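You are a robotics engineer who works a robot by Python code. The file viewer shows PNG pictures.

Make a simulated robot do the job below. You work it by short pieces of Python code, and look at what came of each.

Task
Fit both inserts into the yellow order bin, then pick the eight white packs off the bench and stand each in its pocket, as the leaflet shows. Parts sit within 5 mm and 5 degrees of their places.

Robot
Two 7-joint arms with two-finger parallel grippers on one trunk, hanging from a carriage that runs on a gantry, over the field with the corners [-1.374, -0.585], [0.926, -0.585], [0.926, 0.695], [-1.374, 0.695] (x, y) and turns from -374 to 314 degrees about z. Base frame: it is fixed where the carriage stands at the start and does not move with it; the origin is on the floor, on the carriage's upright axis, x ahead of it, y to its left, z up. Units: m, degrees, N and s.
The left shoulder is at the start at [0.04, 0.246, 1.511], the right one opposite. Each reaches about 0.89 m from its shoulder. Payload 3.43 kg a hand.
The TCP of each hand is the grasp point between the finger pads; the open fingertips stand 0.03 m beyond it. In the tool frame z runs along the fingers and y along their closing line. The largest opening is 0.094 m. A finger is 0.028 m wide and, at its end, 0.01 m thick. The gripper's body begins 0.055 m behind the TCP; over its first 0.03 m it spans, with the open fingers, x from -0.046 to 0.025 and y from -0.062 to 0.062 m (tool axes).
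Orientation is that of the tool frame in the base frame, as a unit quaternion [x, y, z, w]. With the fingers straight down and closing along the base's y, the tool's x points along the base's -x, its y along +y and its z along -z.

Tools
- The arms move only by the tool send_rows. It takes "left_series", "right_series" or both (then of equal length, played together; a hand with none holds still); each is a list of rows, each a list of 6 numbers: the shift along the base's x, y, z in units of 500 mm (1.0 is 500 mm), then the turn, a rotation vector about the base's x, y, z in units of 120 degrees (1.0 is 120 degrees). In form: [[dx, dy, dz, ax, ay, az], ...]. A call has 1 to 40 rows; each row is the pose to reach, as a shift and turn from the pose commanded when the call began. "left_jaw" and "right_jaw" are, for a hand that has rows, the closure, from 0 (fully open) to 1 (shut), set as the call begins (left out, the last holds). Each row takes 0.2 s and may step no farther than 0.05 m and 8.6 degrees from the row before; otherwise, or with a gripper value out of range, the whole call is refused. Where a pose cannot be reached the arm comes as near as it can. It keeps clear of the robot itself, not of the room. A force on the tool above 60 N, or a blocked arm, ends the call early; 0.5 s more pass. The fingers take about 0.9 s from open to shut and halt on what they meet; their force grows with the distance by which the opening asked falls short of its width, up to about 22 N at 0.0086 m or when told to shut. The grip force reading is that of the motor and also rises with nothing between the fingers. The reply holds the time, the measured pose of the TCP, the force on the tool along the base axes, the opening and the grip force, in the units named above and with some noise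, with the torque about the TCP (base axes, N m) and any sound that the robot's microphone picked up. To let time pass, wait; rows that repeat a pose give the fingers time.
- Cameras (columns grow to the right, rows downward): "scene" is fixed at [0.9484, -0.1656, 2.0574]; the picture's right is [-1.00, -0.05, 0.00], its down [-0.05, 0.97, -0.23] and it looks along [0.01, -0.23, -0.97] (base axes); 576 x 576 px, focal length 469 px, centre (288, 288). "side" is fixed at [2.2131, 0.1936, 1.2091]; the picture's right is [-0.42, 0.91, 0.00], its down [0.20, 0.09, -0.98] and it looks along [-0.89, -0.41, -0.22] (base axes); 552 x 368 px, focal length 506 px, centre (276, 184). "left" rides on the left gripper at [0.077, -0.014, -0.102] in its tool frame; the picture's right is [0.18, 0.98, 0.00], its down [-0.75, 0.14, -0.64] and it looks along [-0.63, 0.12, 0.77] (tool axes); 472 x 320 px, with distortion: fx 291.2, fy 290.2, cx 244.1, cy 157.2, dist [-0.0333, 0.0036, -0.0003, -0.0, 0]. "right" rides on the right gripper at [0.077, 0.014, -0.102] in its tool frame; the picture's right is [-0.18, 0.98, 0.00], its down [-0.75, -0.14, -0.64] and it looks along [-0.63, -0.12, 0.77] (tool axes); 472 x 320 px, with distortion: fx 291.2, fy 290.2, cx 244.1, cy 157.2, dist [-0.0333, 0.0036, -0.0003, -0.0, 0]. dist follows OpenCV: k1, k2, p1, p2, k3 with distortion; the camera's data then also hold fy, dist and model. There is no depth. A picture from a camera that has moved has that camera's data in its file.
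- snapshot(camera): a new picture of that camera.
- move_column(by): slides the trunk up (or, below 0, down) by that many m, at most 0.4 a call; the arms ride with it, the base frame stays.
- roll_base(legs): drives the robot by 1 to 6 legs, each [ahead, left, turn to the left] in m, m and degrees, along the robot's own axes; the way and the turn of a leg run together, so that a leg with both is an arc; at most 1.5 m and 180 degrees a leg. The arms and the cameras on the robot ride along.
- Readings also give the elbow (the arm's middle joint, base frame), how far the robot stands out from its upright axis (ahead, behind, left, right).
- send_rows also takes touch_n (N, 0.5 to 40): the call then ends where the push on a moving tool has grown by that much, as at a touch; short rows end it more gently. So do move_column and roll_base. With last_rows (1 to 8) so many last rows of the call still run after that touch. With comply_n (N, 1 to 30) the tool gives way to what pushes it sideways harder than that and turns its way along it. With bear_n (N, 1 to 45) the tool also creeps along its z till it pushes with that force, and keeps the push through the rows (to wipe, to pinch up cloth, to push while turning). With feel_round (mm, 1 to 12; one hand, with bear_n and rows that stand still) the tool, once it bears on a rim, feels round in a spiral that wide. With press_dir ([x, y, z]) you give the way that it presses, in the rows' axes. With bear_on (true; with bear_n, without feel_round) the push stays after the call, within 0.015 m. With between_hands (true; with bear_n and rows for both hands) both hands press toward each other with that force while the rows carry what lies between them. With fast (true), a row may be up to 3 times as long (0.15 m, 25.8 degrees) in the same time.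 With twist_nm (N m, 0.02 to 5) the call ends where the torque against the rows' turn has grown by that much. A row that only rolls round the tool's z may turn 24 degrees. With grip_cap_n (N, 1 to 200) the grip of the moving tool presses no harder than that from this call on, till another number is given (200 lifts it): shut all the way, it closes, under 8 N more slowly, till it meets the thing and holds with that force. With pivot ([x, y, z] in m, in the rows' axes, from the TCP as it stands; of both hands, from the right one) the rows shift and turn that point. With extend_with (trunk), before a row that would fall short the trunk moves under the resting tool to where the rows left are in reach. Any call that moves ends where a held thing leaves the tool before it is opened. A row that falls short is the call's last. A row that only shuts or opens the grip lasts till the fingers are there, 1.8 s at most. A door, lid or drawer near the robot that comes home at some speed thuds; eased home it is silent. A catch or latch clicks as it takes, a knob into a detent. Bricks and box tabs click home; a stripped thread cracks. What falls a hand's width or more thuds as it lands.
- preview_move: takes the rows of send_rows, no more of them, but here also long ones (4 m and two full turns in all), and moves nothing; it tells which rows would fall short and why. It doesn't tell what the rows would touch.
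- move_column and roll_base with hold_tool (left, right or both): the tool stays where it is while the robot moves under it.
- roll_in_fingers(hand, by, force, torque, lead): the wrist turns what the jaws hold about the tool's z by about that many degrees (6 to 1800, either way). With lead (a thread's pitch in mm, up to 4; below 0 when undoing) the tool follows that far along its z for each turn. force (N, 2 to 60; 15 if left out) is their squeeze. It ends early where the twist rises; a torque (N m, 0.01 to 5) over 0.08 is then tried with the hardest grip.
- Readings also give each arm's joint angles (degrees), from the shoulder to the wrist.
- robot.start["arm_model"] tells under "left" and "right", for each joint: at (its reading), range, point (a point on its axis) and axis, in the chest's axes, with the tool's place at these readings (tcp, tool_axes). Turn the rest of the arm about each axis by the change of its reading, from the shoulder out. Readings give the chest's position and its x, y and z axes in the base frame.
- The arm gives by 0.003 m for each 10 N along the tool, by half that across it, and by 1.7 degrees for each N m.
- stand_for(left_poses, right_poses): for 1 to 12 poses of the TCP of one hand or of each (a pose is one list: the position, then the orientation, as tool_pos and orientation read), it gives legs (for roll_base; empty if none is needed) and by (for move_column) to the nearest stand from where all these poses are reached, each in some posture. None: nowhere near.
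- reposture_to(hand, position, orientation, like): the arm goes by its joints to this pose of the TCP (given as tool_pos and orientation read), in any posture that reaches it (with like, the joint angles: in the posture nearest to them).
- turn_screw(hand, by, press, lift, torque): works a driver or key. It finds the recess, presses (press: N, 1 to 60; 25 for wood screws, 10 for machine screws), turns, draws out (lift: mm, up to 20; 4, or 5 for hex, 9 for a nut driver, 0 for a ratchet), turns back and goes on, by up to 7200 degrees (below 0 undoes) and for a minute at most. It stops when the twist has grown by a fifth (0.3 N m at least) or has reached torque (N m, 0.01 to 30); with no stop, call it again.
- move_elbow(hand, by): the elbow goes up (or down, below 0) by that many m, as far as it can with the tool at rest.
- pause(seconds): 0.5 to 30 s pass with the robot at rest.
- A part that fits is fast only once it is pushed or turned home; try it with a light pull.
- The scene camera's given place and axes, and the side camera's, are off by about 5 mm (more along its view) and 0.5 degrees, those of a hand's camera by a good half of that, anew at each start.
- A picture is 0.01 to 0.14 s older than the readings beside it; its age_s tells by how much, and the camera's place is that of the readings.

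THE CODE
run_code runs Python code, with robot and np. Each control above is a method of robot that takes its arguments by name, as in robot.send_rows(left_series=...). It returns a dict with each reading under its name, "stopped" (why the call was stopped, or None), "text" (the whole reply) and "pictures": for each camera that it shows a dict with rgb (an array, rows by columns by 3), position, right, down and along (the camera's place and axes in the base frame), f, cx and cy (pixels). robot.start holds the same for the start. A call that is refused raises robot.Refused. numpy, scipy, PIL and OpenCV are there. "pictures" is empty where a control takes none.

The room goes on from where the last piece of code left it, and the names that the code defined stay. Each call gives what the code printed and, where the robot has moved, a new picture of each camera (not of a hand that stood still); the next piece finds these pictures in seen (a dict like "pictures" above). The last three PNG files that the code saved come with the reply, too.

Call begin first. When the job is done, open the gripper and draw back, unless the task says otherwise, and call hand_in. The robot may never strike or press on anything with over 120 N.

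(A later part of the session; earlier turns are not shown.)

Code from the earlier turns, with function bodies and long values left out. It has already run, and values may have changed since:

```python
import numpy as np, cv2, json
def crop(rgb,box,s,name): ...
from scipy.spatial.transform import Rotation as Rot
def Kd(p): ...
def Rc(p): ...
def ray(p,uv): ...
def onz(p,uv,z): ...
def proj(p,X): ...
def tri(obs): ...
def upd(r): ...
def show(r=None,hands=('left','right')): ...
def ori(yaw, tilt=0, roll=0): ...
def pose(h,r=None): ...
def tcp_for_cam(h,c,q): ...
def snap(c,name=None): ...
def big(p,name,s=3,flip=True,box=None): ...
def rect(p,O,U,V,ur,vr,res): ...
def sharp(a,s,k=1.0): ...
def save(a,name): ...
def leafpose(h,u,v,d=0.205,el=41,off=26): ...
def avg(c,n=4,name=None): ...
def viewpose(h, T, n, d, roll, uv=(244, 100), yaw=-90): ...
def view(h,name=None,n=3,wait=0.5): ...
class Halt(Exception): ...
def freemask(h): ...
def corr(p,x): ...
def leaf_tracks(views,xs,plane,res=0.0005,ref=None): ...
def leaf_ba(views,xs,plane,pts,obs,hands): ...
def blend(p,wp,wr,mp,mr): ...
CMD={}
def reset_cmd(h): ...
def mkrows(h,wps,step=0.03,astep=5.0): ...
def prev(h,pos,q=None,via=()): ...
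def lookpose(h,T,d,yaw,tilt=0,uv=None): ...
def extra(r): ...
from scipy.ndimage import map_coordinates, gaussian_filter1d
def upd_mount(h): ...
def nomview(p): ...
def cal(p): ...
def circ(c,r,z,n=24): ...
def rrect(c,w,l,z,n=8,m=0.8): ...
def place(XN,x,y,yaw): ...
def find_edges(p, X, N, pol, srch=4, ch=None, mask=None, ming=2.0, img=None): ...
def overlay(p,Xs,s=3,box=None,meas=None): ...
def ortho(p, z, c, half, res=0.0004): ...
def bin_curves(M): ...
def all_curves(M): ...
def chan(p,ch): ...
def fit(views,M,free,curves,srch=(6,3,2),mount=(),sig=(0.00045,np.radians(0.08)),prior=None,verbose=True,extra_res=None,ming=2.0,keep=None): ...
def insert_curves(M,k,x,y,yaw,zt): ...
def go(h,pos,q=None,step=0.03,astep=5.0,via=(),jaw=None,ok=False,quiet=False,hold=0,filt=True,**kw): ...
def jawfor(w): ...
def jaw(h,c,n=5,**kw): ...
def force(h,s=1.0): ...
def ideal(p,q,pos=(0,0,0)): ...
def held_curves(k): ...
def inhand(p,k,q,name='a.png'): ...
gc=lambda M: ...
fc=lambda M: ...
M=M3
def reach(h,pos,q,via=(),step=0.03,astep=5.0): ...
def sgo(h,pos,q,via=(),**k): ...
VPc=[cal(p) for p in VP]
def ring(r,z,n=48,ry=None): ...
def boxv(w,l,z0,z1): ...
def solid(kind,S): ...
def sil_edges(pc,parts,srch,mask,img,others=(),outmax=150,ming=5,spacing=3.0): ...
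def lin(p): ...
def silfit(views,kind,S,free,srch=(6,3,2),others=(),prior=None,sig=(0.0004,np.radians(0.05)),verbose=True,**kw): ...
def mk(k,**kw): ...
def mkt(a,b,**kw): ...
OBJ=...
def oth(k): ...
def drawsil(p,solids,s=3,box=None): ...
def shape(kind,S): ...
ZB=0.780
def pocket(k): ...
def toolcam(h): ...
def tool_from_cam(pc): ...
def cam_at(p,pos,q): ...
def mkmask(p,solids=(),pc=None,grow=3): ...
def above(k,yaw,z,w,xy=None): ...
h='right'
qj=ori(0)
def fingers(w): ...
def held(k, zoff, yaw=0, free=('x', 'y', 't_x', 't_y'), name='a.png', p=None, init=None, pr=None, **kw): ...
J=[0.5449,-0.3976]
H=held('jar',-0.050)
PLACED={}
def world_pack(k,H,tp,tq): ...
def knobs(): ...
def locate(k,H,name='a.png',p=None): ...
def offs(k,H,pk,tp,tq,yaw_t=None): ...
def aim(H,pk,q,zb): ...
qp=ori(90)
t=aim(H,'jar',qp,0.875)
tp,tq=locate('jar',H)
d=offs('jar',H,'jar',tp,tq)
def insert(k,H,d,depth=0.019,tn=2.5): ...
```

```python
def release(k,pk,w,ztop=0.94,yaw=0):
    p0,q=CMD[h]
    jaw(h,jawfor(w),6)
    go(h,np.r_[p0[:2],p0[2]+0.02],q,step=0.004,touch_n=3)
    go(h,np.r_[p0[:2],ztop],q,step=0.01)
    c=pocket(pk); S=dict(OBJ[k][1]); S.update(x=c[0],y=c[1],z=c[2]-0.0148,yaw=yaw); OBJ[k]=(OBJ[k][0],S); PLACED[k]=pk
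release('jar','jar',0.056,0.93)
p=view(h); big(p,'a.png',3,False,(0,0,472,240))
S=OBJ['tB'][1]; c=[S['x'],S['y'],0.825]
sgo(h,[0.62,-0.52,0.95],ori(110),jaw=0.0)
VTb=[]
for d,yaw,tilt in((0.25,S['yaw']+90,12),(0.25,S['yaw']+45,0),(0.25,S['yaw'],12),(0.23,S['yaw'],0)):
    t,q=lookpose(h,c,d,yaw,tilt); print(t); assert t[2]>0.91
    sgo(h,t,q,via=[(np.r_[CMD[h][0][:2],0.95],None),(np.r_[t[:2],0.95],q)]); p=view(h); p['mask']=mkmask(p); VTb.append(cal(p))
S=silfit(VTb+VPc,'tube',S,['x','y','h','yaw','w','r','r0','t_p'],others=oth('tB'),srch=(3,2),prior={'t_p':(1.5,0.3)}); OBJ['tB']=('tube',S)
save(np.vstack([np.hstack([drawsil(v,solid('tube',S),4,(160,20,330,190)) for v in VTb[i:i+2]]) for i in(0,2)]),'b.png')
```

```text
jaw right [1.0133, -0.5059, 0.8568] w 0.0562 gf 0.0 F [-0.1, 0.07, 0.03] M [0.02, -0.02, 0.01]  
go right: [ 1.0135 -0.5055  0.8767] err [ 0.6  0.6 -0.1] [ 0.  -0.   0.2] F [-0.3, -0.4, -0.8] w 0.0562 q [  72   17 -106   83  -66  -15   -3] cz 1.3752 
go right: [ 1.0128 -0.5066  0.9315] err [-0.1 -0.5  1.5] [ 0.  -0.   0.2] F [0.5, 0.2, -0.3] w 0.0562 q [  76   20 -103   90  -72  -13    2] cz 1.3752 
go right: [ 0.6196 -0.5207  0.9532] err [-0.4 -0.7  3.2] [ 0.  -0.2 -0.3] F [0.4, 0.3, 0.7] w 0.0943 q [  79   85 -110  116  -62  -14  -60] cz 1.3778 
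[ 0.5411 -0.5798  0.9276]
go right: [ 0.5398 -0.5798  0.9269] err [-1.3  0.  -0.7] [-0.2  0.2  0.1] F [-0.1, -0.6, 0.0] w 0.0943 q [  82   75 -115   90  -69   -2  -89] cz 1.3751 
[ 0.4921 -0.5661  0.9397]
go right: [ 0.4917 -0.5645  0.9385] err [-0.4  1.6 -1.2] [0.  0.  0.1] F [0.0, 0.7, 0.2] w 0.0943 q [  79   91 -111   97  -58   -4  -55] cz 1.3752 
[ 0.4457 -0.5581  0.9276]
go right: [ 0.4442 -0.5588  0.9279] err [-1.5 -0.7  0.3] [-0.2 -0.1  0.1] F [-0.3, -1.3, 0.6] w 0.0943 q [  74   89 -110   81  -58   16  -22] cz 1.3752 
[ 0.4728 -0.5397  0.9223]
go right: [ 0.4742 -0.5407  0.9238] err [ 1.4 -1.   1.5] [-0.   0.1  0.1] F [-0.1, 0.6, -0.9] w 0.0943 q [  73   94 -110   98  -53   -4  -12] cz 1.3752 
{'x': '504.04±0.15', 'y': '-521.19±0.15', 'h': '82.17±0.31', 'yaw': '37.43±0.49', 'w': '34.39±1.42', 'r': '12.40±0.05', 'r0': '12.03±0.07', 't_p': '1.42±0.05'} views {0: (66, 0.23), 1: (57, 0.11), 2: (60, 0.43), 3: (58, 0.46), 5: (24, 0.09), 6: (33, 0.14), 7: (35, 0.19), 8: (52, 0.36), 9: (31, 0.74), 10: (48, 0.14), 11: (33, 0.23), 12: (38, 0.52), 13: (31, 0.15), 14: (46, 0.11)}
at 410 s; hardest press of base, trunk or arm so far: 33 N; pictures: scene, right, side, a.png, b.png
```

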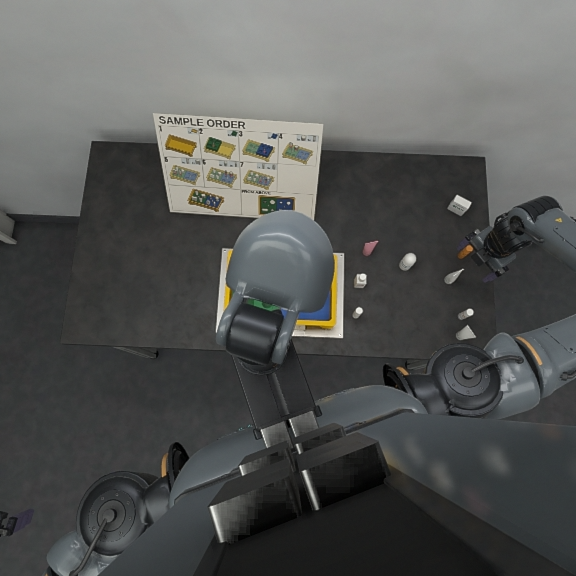

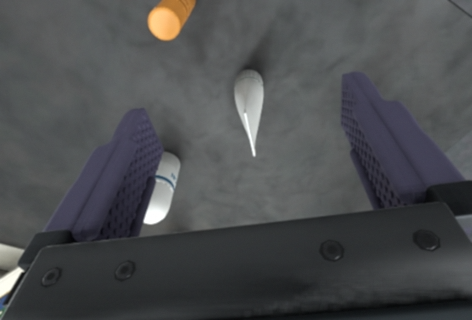

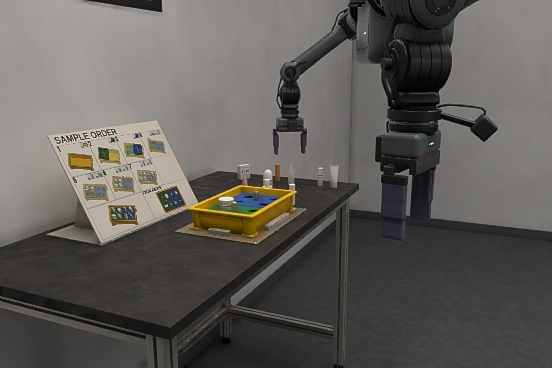

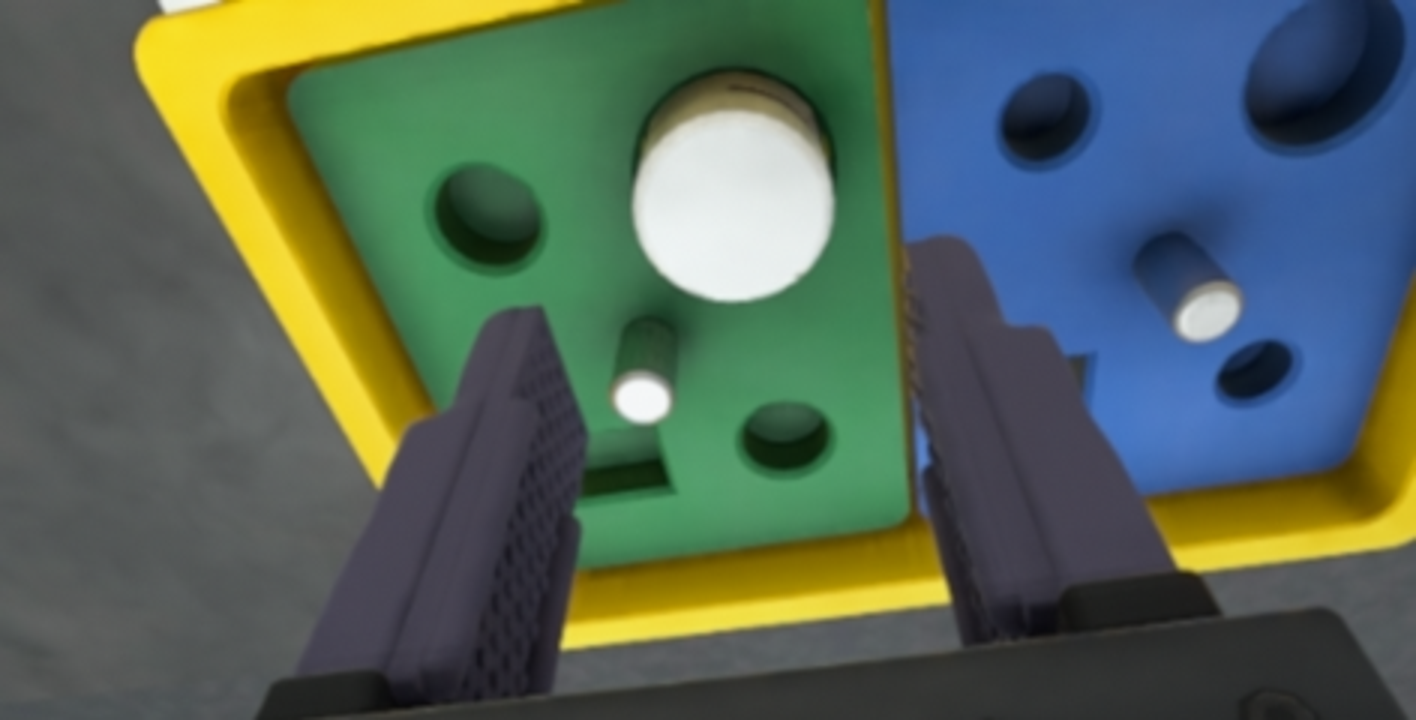

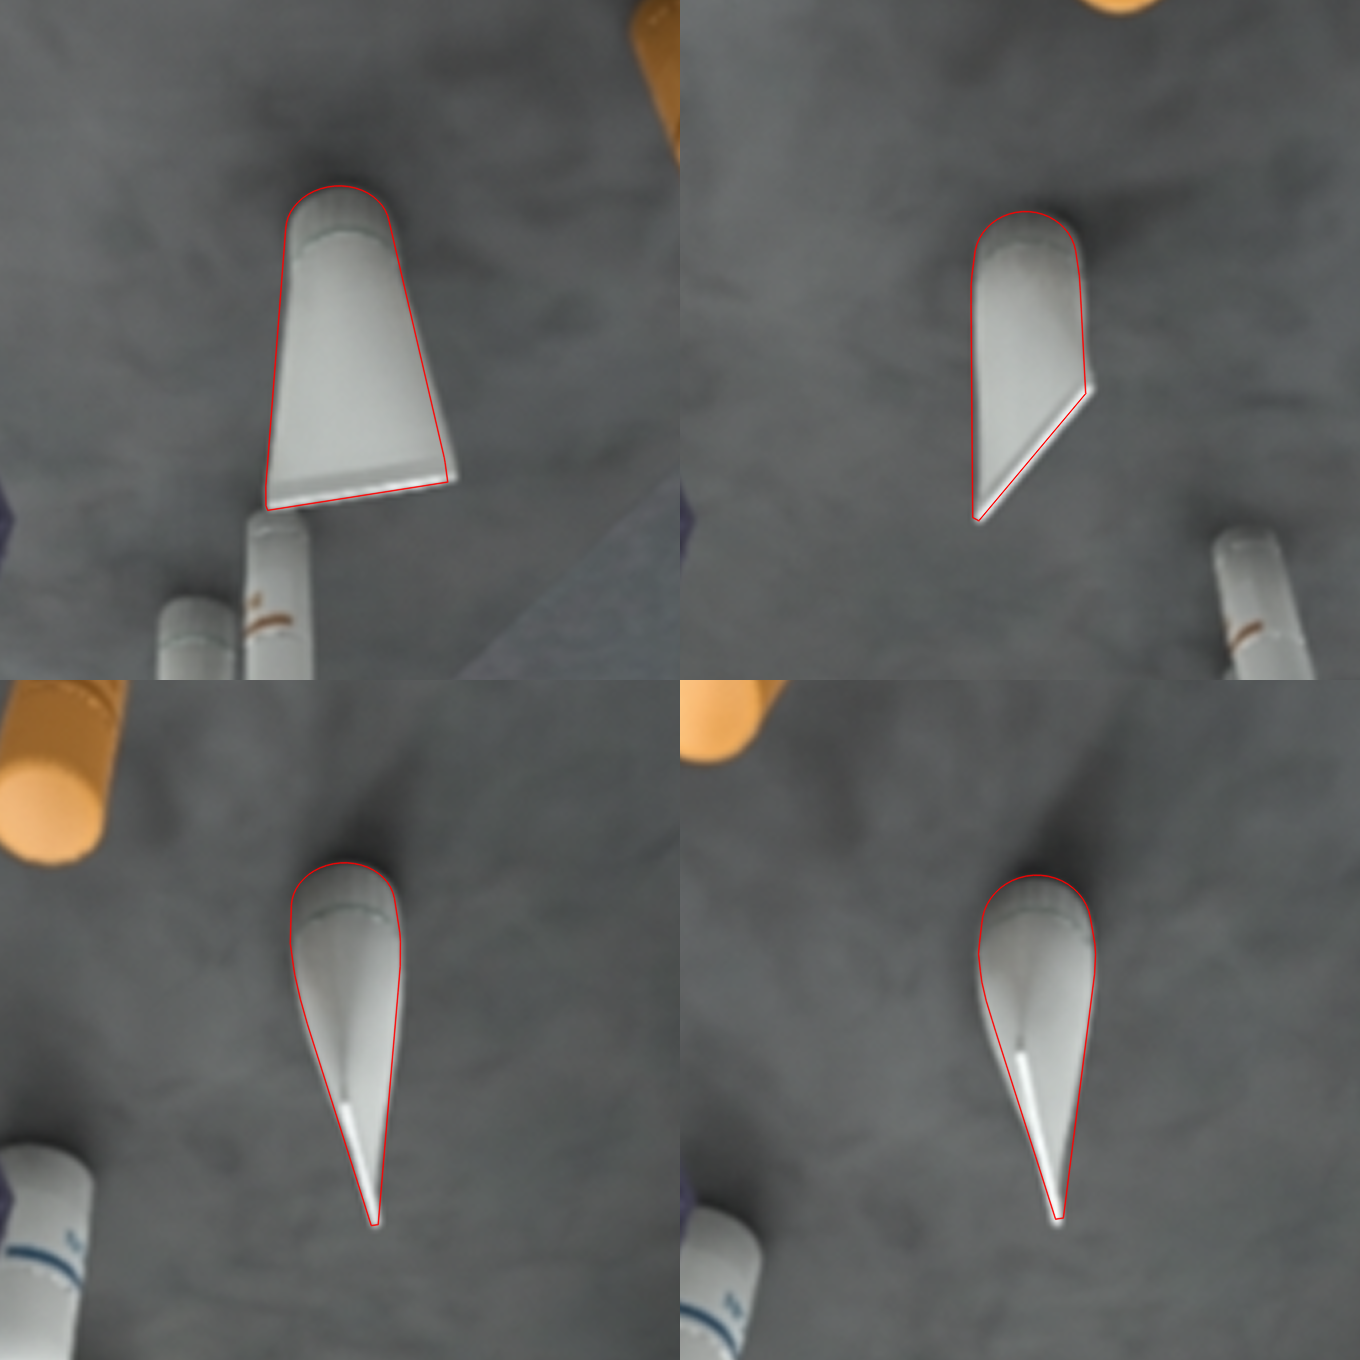

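```python
def crimp(p,pc,S,name=None):
    # direction of the bright crimp edge, from a view rectified at the height of the top
    top=solid('tube',S)[0][-8:].reshape(-1,3); c=top[1::2].mean(0); a=np.radians(S['yaw']); U=np.array([np.cos(a),np.sin(a),0]); V=np.array([-U[1],U[0],0])
    im=rect(dict(pc,rgb=p['rgb']),c,U,V,(-0.024,0.024),(-0.008,0.008),0.0001); g=im.min(2)
    g=cv2.GaussianBlur(g,(0,0),3)-cv2.GaussianBlur(g,(0,0),14); us=np.arange(100,381,10); vs=np.array([g[30:130,u].argmax()+30 for u in us])
    w=np.ones(len(us))
    for _ in range(6):
        co=np.polyfit(us,vs,1,w=w); w=1/np.sqrt(1+((np.polyval(co,us)-vs)/1.5)**2)
    yaw=S['yaw']+np.degrees(np.arctan(co[0])); print('  crimp yaw %.2f, side offset %.2f mm, scatter %.2f mm'%(yaw,(np.polyval(co,240)-80)*0.1,np.median(np.abs(np.polyval(co,us)-vs))*0.1))
    if name: save(cv2.resize(im,None,fx=2,fy=2),name)
    return yaw
for v in VTb[1:]: crimp(v,v,S)
def pick(k,yaw,ztcp,wopen,cap=200,xy=None,zhigh=0.93):
    S=OBJ[k][1]; xy=[S['x'],S['y']] if xy is None else list(xy); q=ori(yaw); top=S['z']+S['h']
    sgo(h,xy+[zhigh],q,jaw=jawfor(wopen),astep=6)
    go(h,xy+[top+0.05],q,step=0.012,quiet=True); go(h,xy+[top+0.04],q,step=0.01)
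    go(h,xy+[ztcp],q,step=0.004,touch_n=3)
    jaw(h,1.0,10,grip_cap_n=cap)
    go(h,xy+[ztcp+0.008],q,step=0.002); force(h)
    return xy,q
xy,q=pick('tB',37.3,0.836,0.042,cap=15)
p=view(h); H=held('tB',-0.056,p=p,pr={'t_x':(0,2),'t_y':(0,2)}); yw=crimp(p,cam_at(p,[0,0,0],ori(0)),H,'b.png')
```

```text
crimp yaw 37.30, side offset 0.59 mm, scatter 0.02 mm
  crimp yaw 38.09, side offset 0.35 mm, scatter 0.04 mm
  crimp yaw 37.98, side offset -0.51 mm, scatter 0.10 mm
go right: [ 0.5046 -0.5212  0.9302] err [ 0.6 -0.   0.2] [-0.3  0.3  0. ] F [0.0, -0.9, -0.4] w 0.0424 q [  72   95 -108  106  -54   -8   -7] cz 1.3752 
go right: [ 0.504  -0.5198  0.9012] err [-0.   1.4 -1. ] [-0.2  0.3  0.1] F [0.1, 0.0, 0.0] w 0.0424 q [  69   92 -111  103  -49   -8   -7] cz 1.3752 
go right: [ 0.5048 -0.5209  0.8364] err [0.8 0.3 0.4] [-0.3  0.1  0.1] F [0.3, 0.4, -0.4] w 0.0424 q [  62   83 -115   94  -37   -7   -7] cz 1.3752 
jaw right [0.5042, -0.5202, 0.8349] w 0.0211 gf 12.9 F [-0.15, -0.01, 0.09] M [0.02, 0.03, 0.01]  
go right: [ 0.505  -0.5207  0.8434] err [ 1.   0.5 -0.6] [ 0.3 -0.3  0. ] F [-0.1, -0.8, 0.2] w 0.0211 q [  62   84 -114   95  -39   -6   -7] cz 1.3752 
F [-0.23, 0.05, -0.03] M [0.0, 0.04, -0.02] w 0.0211 
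{'x': '-0.40±0.26', 'y': '0.42±0.09', 't_x': '1.08±0.20', 't_y': '-0.41±1.39', 'z': '-56.27±0.54'} views {0: (39, 0.06)}
  crimp yaw -13.93, side offset -2.78 mm, scatter 0.04 mm
at 422 s; hardest press of base, trunk or arm so far: 33 N; pictures: scene, right, side, a.png, b.png
```

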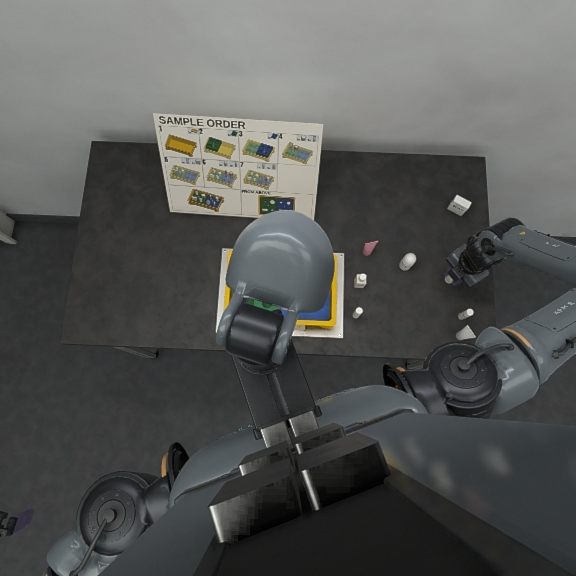

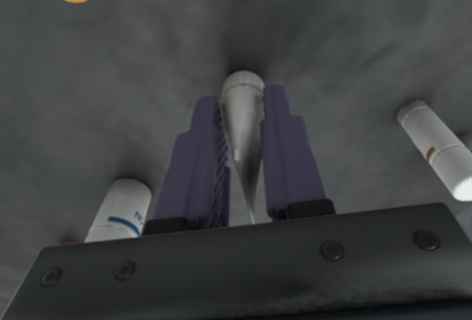

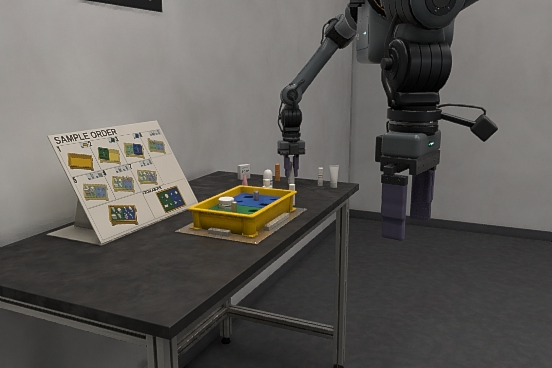

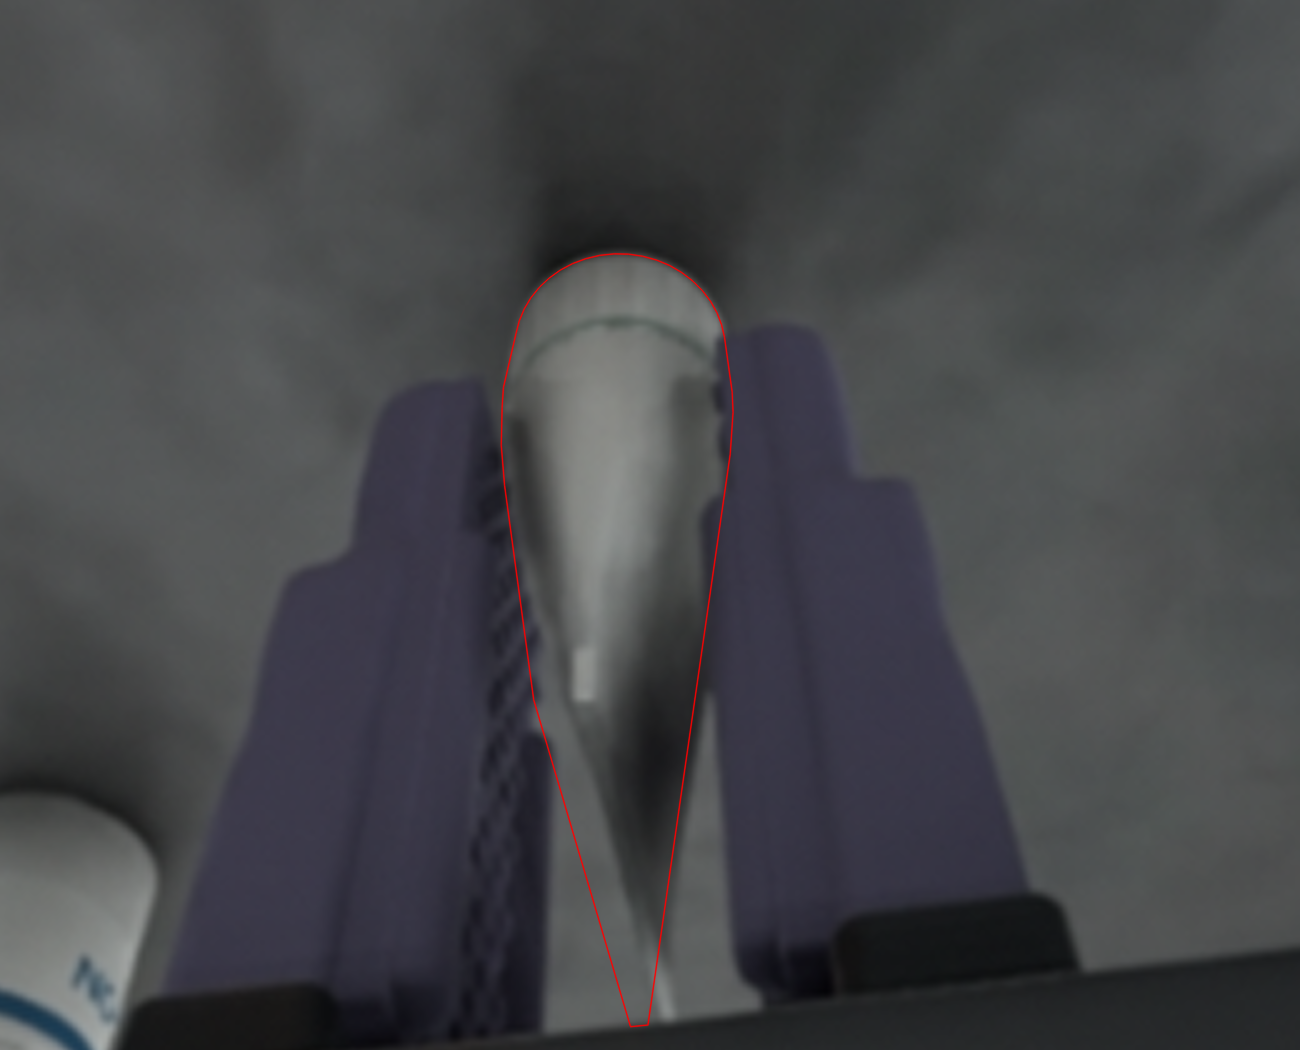

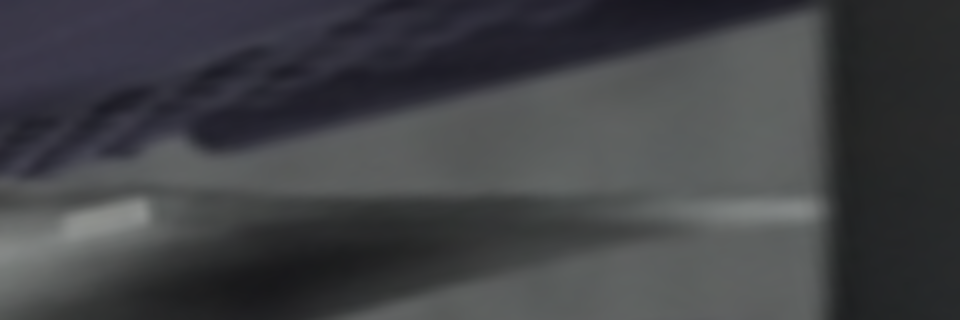

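```python
H.update(x=-0.0003,y=0.00045,z=-0.056,t_x=-0.5,t_y=0,yaw=0)
def carry(k,H,pk,qp,zb=0.875,via=()):
    p0,q=CMD[h]; zt=zb-H['z']
    go(h,np.r_[p0[:2],zt],q,step=0.004)
    t=aim(H,pk,qp,zb)
    for v in via: sgo(h,np.r_[v[0],zt],v[1],step=0.013,astep=3)
    if np.linalg.norm(t-CMD[h][0])>0.5:
        m=(t+CMD[h][0])/2; qm=Rot.from_rotvec((qp*CMD[h][1].inv()).as_rotvec()/2)*CMD[h][1]; sgo(h,m,qm,step=0.013,astep=3)
    sgo(h,t,qp,step=0.013,astep=3)
def hover(k,H,pk,qp):
    go(h,aim(H,pk,qp,0.855),qp,step=0.005,touch_n=3,quiet=True)
    go(h,aim(H,pk,qp,0.840),qp,step=0.005,touch_n=3,quiet=True)
    go(h,aim(H,pk,qp,0.829),qp,step=0.004,touch_n=3)
    p=view(h); tp,tq=locate(k,H,p=p); d=offs(k,H,pk,tp,tq); return d,p
qp=ori(0); carry('tB',H,'t1',qp); d,p=hover('tB',H,'t1',qp)
save(drawsil(cam_at(p,[0,0,0],ori(0)),solid('tube',H),5,(170,40,320,230)),'b.png')
```

```text
go right: [ 0.5055 -0.5217  0.9301] err [ 1.3 -0.6 -0.9] [ 0.3 -0.2  0. ] F [-1.0, -1.0, -0.3] w 0.0211 q [  68   95 -105  106  -54   -7   -7] cz 1.3752 
go right: [ 0.7894 -0.5132  0.9322] err [-0.1  0.3  1.3] [-0.1 -0.1 -0.2] F [0.5, 0.4, -0.1] w 0.0211 q [  74   58 -105  114  -67  -19   58] cz 1.3756 
go right: [ 1.075  -0.5056  0.9299] err [ 0.3  0.3 -1.1] [ 0.  -0.1 -0.3] F [-1.1, 0.2, 0.0] w 0.0211 q [  76   10 -101   78  -73  -11   91] cz 1.3728 
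go right: [ 1.0737 -0.5061  0.885 ] err [-1.  -0.2  0. ] [ 0.   0.  -0.3] F [-0.2, -0.1, 0.1] w 0.0211 q [  71    8 -104   72  -69  -13   87] cz 1.3728 
  bottom-pocket [ 0.28 -0.09  7.37] mm, lean [-0.13  0.57], yaw -0.15, tool-cmd [ 0.27  0.   -0.12]
at 441 s; hardest press of base, trunk or arm so far: 33 N; pictures: scene, right, side, a.png, b.png
```

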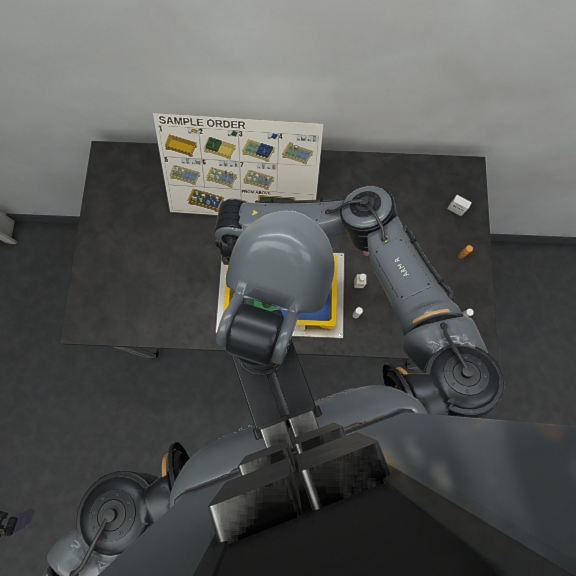

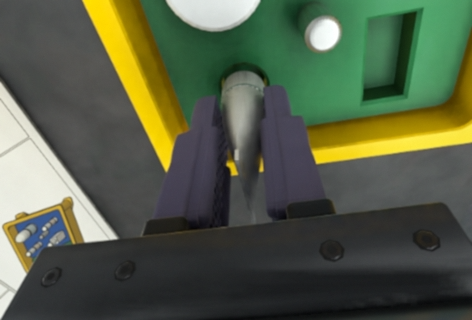

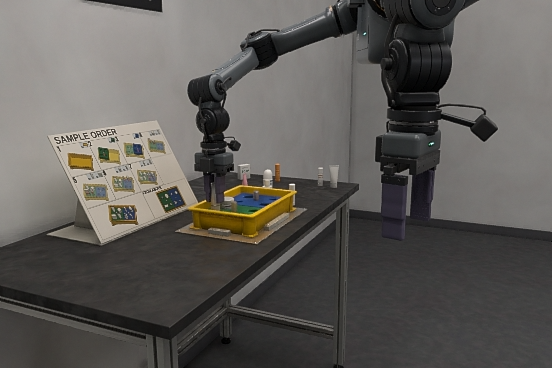

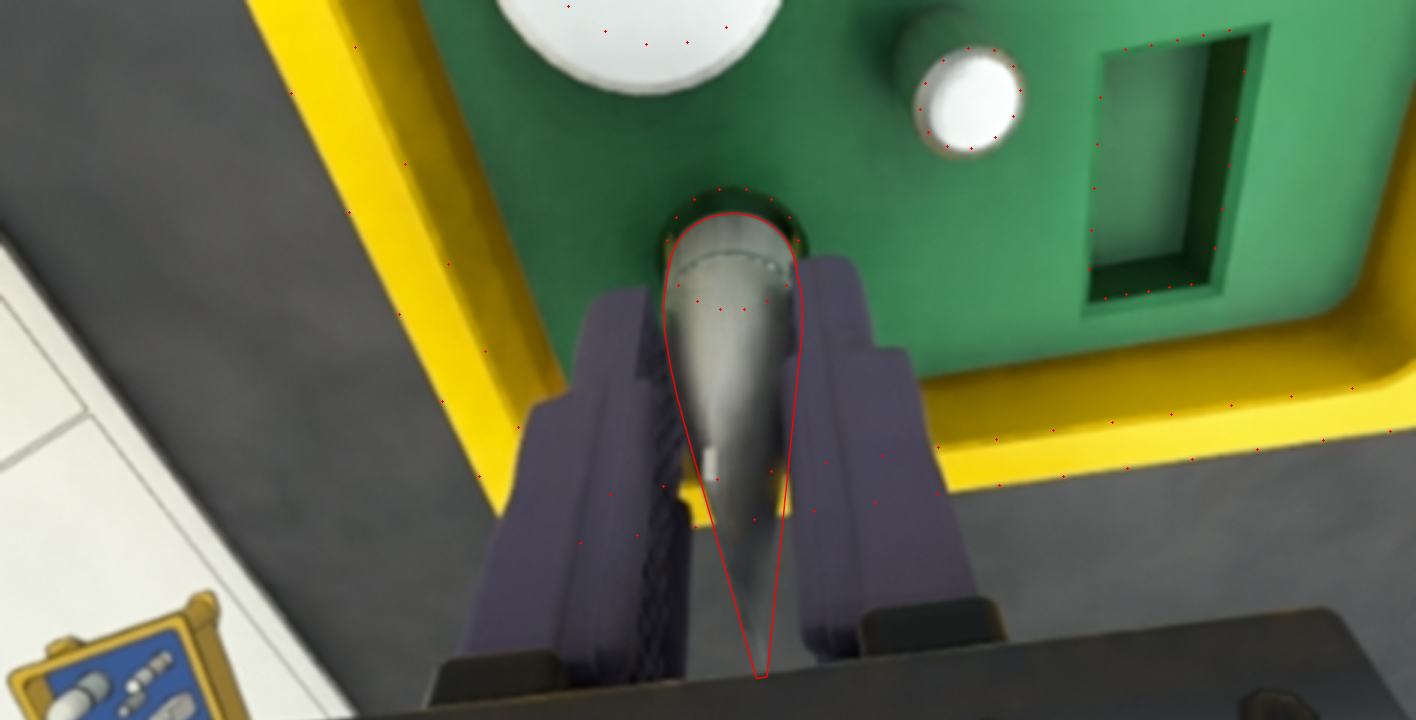

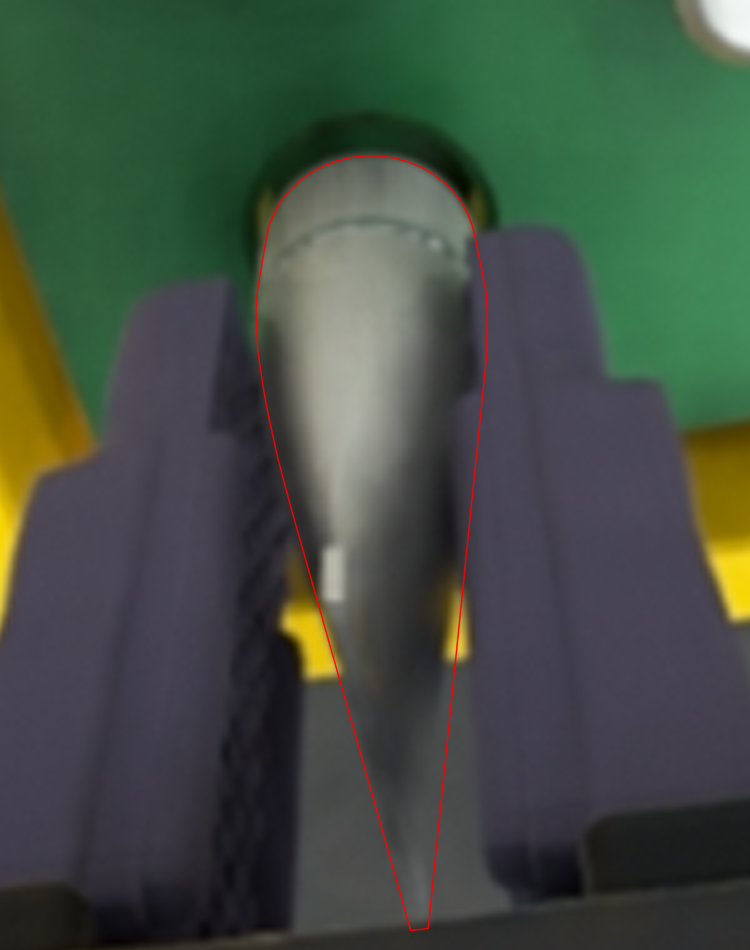

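```python
sunk=insert('tB',H,d,tn=2.0)
if sunk>0.0135:
    release('tB','t1',0.036,0.945)
    go(h,[1.04,-0.50,0.96],ori(20),jaw=0.0)
    p=view(h); pc=cal(p); crimp(p,pc,OBJ['tB'][1],'b.png'); save(drawsil(pc,[V for k in PLACED for V in solid(*OBJ[k])],3,(0,0,472,240)),'a.png')
```

```text
go right: [ 1.075  -0.5061  0.88  ] err [ 0.7 -0.3 -0.6] [-0.  -0.1 -0.2] F [0.3, 0.2, -0.6] w 0.0211 q [  71    8 -104   71  -68  -12   86] cz 1.3728 
go right: [ 1.0748 -0.5052  0.8631] err [0.5 0.6 4.5] [-0.  -0.1 -0.3] F [0.6, -0.2, 0.7] w 0.0211 q [  70    6 -106   69  -66  -12   85] cz 1.3748 stopped in row 20 (right hand): the force on the tool changed by as much as
  sunk below pocket rim mm 14.5
F [-0.11, -0.15, -0.21] M [0.01, 0.0, -0.03] w 0.0211 
jaw right [1.0736, -0.5072, 0.8621] w 0.0359 gf 0.1 F [-0.01, 0.16, -0.06] M [-0.01, 0.0, -0.02]  
go right: [ 1.0734 -0.5058  0.8836] err [-0.9  0.   0.5] [-0.  -0.1 -0.3] F [-0.3, 0.3, 0.0] w 0.0359 q [  71    8 -104   72  -68  -12   87] cz 1.3749 
go right: [ 1.0736 -0.506   0.945 ] err [-0.7 -0.2  0. ] [ 0.1 -0.1 -0.3] F [0.0, 0.7, 0.6] w 0.0359 q [  77   10 -102   80  -74  -10   92] cz 1.3772 
go right: [ 1.0403 -0.5001  0.9612] err [ 0.3 -0.1  1.2] [-0.2  0.2  0.1] F [-0.1, 1.0, 0.6] w 0.0938 q [  81   15 -105   90  -73   -8   77] cz 1.3713 
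  crimp yaw -11.47, side offset 1.26 mm, scatter 0.27 mm
at 454 s; hardest press of base, trunk or arm so far: 33 N; pictures: scene, right, side, b.png, a.png
```

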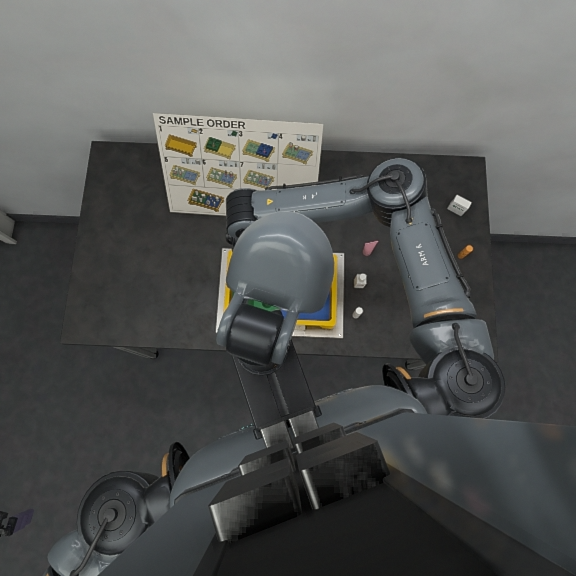

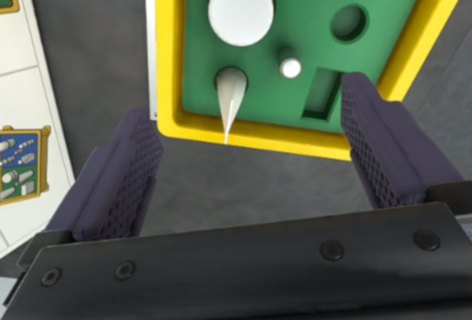

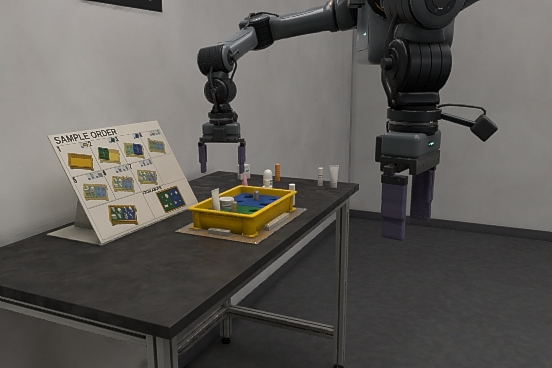

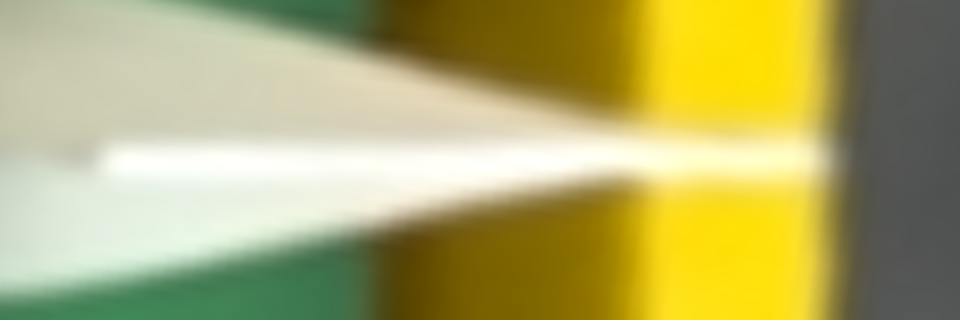

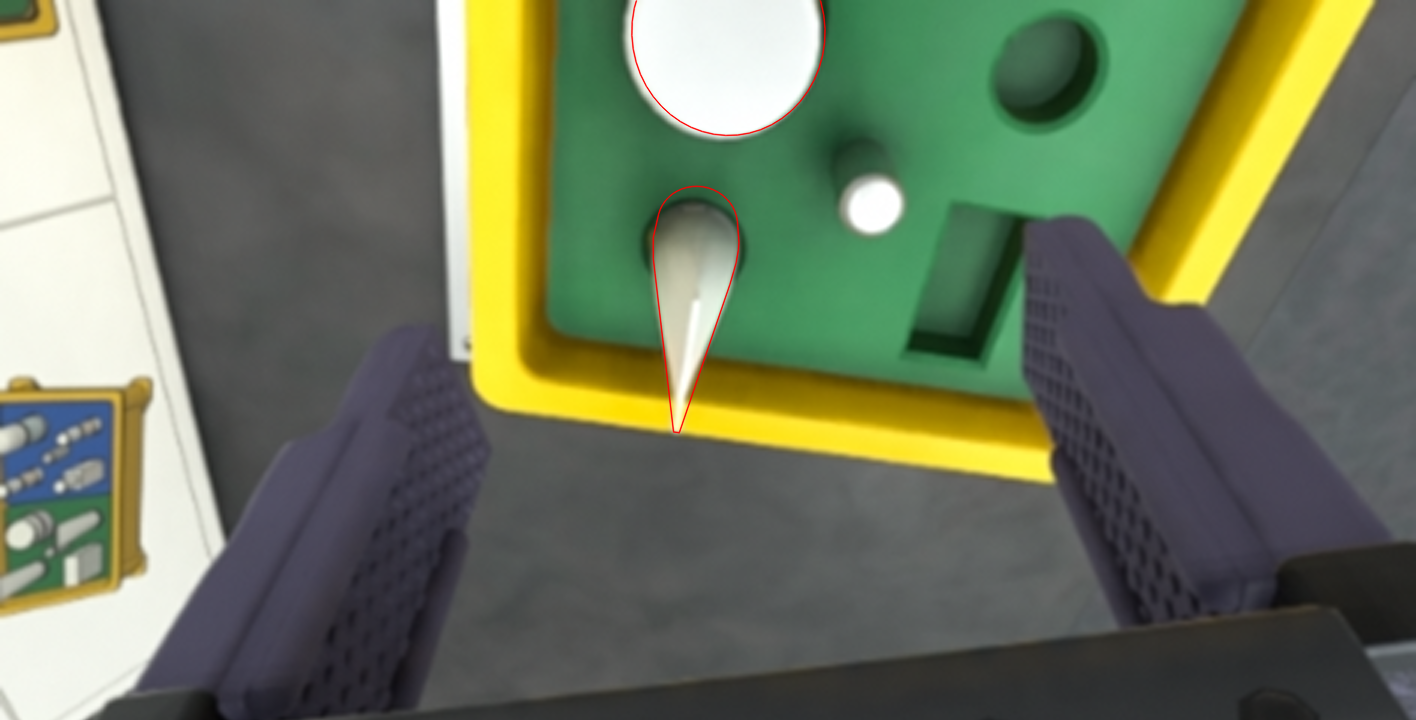

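```python
def crimp(p,pc,S,name=None):
    top=solid('tube',S)[0][-8:].reshape(-1,3); c=top[1::2].mean(0); a=np.radians(S['yaw']); U=np.array([np.cos(a),np.sin(a),0]); V=np.array([-U[1],U[0],0])
    im=rect(dict(pc,rgb=p['rgb']),c,U,V,(-0.024,0.024),(-0.008,0.008),0.0001); g=cv2.GaussianBlur(im.min(2),(0,0),4)
    us=np.arange(100,381,10); vs=np.array([g[30:130,u].argmax()+30 for u in us]); w=np.ones(len(us))
    for _ in range(6):
        co=np.polyfit(us,vs,1,w=w); w=1/np.sqrt(1+((np.polyval(co,us)-vs)/1.5)**2)
    yaw=S['yaw']+np.degrees(np.arctan(co[0])); print('  crimp yaw %.2f, side offset %.2f mm, scatter %.2f mm'%(yaw,(np.polyval(co,240)-80)*0.1,np.median(np.abs(np.polyval(co,us)-vs))*0.1))
    if name: save(cv2.resize(im,None,fx=2,fy=2),name)
    return yaw
crimp(p,pc,OBJ['tB'][1])
def survey(k,specs,free,zc=0.04,zsafe=0.95,**kw):
    kind,S=OBJ[k]; c=[S['x'],S['y'],S['z']+zc]; vs=[]
    for d,yaw,tilt in specs:
        t,q=lookpose(h,c,d,yaw,tilt); assert t[2]>0.91,t
        sgo(h,t,q,via=[(np.r_[CMD[h][0][:2],zsafe],None),(np.r_[t[:2],zsafe],q)],astep=6,quiet=True); p=view(h); p['mask']=mkmask(p); vs.append(cal(p))
    S=silfit(vs+VPc,kind,S,free,others=[V for k2 in OBJ if k2!=k for V in solid(*OBJ[k2])]+[V for k2 in PLACED for V in solid(*OBJ0[k2])],srch=(3,2),**kw)
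    print('  near views only:',end=' '); silfit(vs,kind,S,[f for f in free if f in('x','y','yaw')],others=oth(k),srch=(3,2))
    OBJ[k]=(kind,S); save(np.hstack([drawsil(v,solid(kind,S),4,(180,20,310,190)) for v in vs]),'a.png'); return vs
OBJ0={k:(kd,dict(S)) for k,(kd,S) in OBJ.items()}
OBJ0['jar'][1].update(x=0.5445,y=-0.3978,z=ZB); OBJ0['tB'][1].update(x=0.504,y=-0.5212,z=ZB,yaw=37.4)
OBJ['tA'][1].update({k:OBJ['tB'][1][k] for k in('h','w','r','r0','t_p')})
sgo(h,[0.60,-0.45,0.96],ori(10))
vs=survey('tA',[(0.24,15,0),(0.24,-20,0),(0.23,-57.6,0)],['x','y','yaw'])
for v in vs: crimp(v,v,OBJ['tA'][1],'b.png')
```

```text
crimp yaw -1.34, side offset 0.08 mm, scatter 0.09 mm
go right: [ 0.5984 -0.451   0.9608] err [-1.6 -1.   0.8] [ 0.1 -0.2  0.2] F [-0.7, 0.5, 0.0] w 0.0938 q [  76   96 -110  127  -60  -19   38] cz 1.3771 
{'x': '478.24±0.18', 'y': '-362.81±0.18', 'yaw': '-57.50±0.25'} views {0: (54, 0.09), 1: (44, 0.16), 2: (64, 0.42), 5: (49, 0.13), 6: (35, 0.24), 7: (16, 0.4), 10: (51, 0.14), 11: (37, 0.14), 13: (27, 0.26)}
  near views only: {'x': '478.70±0.29', 'y': '-362.80±0.28', 'yaw': '-57.56±0.37'} views {0: (62, 0.13), 1: (60, 0.17), 2: (64, 0.42)}
  crimp yaw -57.53, side offset -0.28 mm, scatter 0.03 mm
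  crimp yaw -57.70, side offset -0.57 mm, scatter 0.03 mm
  crimp yaw -56.76, side offset 1.30 mm, scatter 0.06 mm
at 465 s; hardest press of base, trunk or arm so far: 33 N; pictures: scene, right, side, a.png, b.png
```

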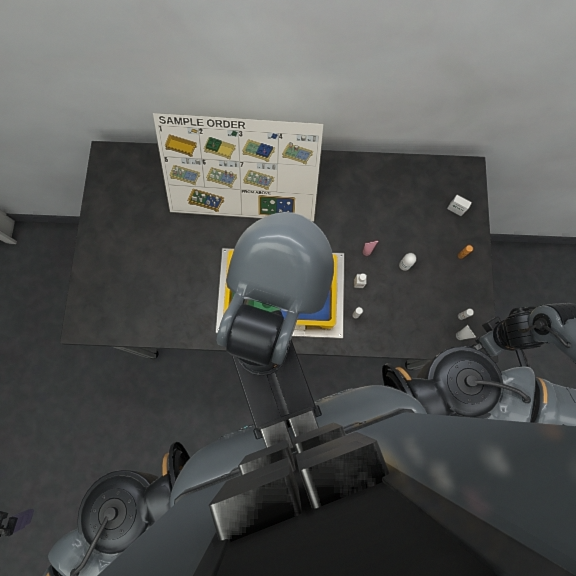

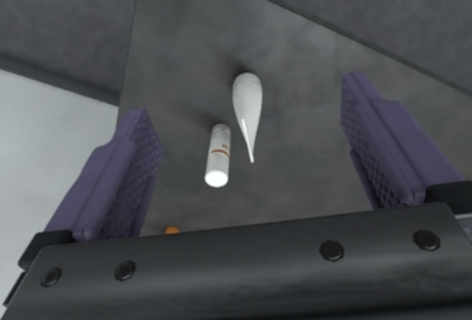

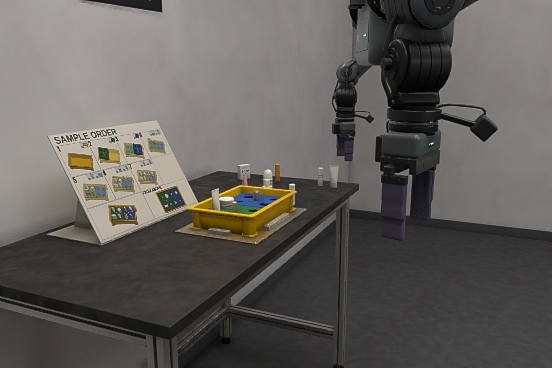

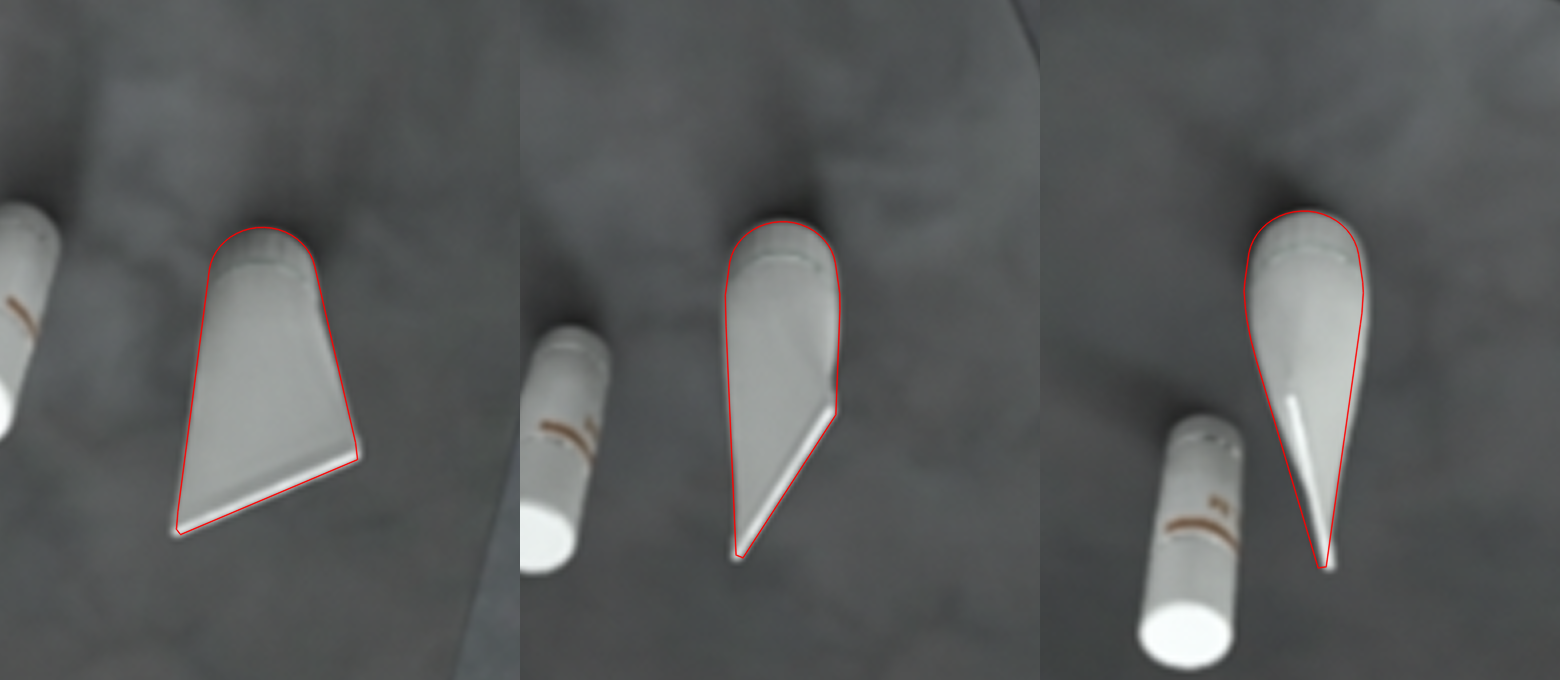

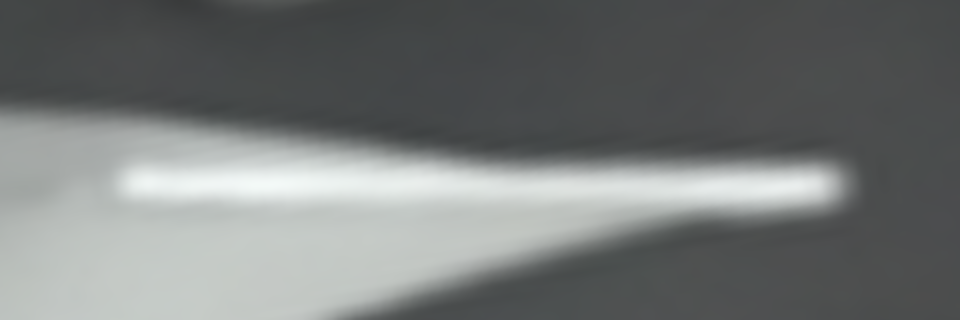

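```python
print(reach(h,[0.478,-0.363,0.836],ori(-57.5),via=[([0.478,-0.363,0.93],ori(-57.5))]))
xy,q=pick('tA',-57.5,0.836,0.040,cap=15)
p=view(h); H=held('tA',-0.056,p=p,pr={'t_x':(0,2),'t_y':(0,2)},name=None)
H.update(t_x=0,t_y=0); v0=cam_at(p,[0,0,0],ori(0)); yw=crimp(p,v0,H,'b.png'); save(drawsil(v0,solid('tube',H),5,(170,40,320,230)),'a.png')
```

```text
True
go right: [ 0.4781 -0.3643  0.9312] err [-0.1 -1.5  1.2] [-0.1  0.2  0.1] F [-0.5, -1.3, -0.3] w 0.0666 q [  84  122 -126  124  -52  -19   74] cz 1.3697 
go right: [ 0.479  -0.3633  0.9018] err [ 0.8 -0.5 -0.4] [0.  0.3 0.1] F [0.0, -0.1, 0.5] w 0.0395 q [  88  118 -135  120  -47  -21   72] cz 1.3734 
go right: [ 0.479  -0.3619  0.834 ] err [ 0.8  0.9 -2. ] [0.  0.3 0.1] F [0.1, 0.3, 0.3] w 0.0395 q [  71   96 -143  109  -19  -17   80] cz 1.3838 
jaw right [0.4794, -0.3628, 0.8342] w 0.0215 gf 11.1 F [0.13, 0.01, -0.05] M [-0.01, 0.0, 0.04]  
go right: [ 0.4791 -0.3635  0.8433] err [ 0.9 -0.7 -0.7] [-0.1 -0.4  0.1] F [-0.4, -0.5, 0.3] w 0.0215 q [  66   96 -137  110  -19  -16   80] cz 1.387 
F [0.11, 0.31, 0.07] M [0.03, 0.03, -0.02] w 0.0215 
{'x': '2.08±0.21', 'y': '0.15±0.10', 't_x': '-0.65±0.10', 't_y': '-3.36±0.61', 'z': '-56.20±0.57'} views {0: (74, 0.19)}
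  crimp yaw 0.35, side offset 2.04 mm, scatter 0.12 mm
at 478 s; hardest press of base, trunk or arm so far: 33 N; pictures: scene, right, side, b.png, a.png
```

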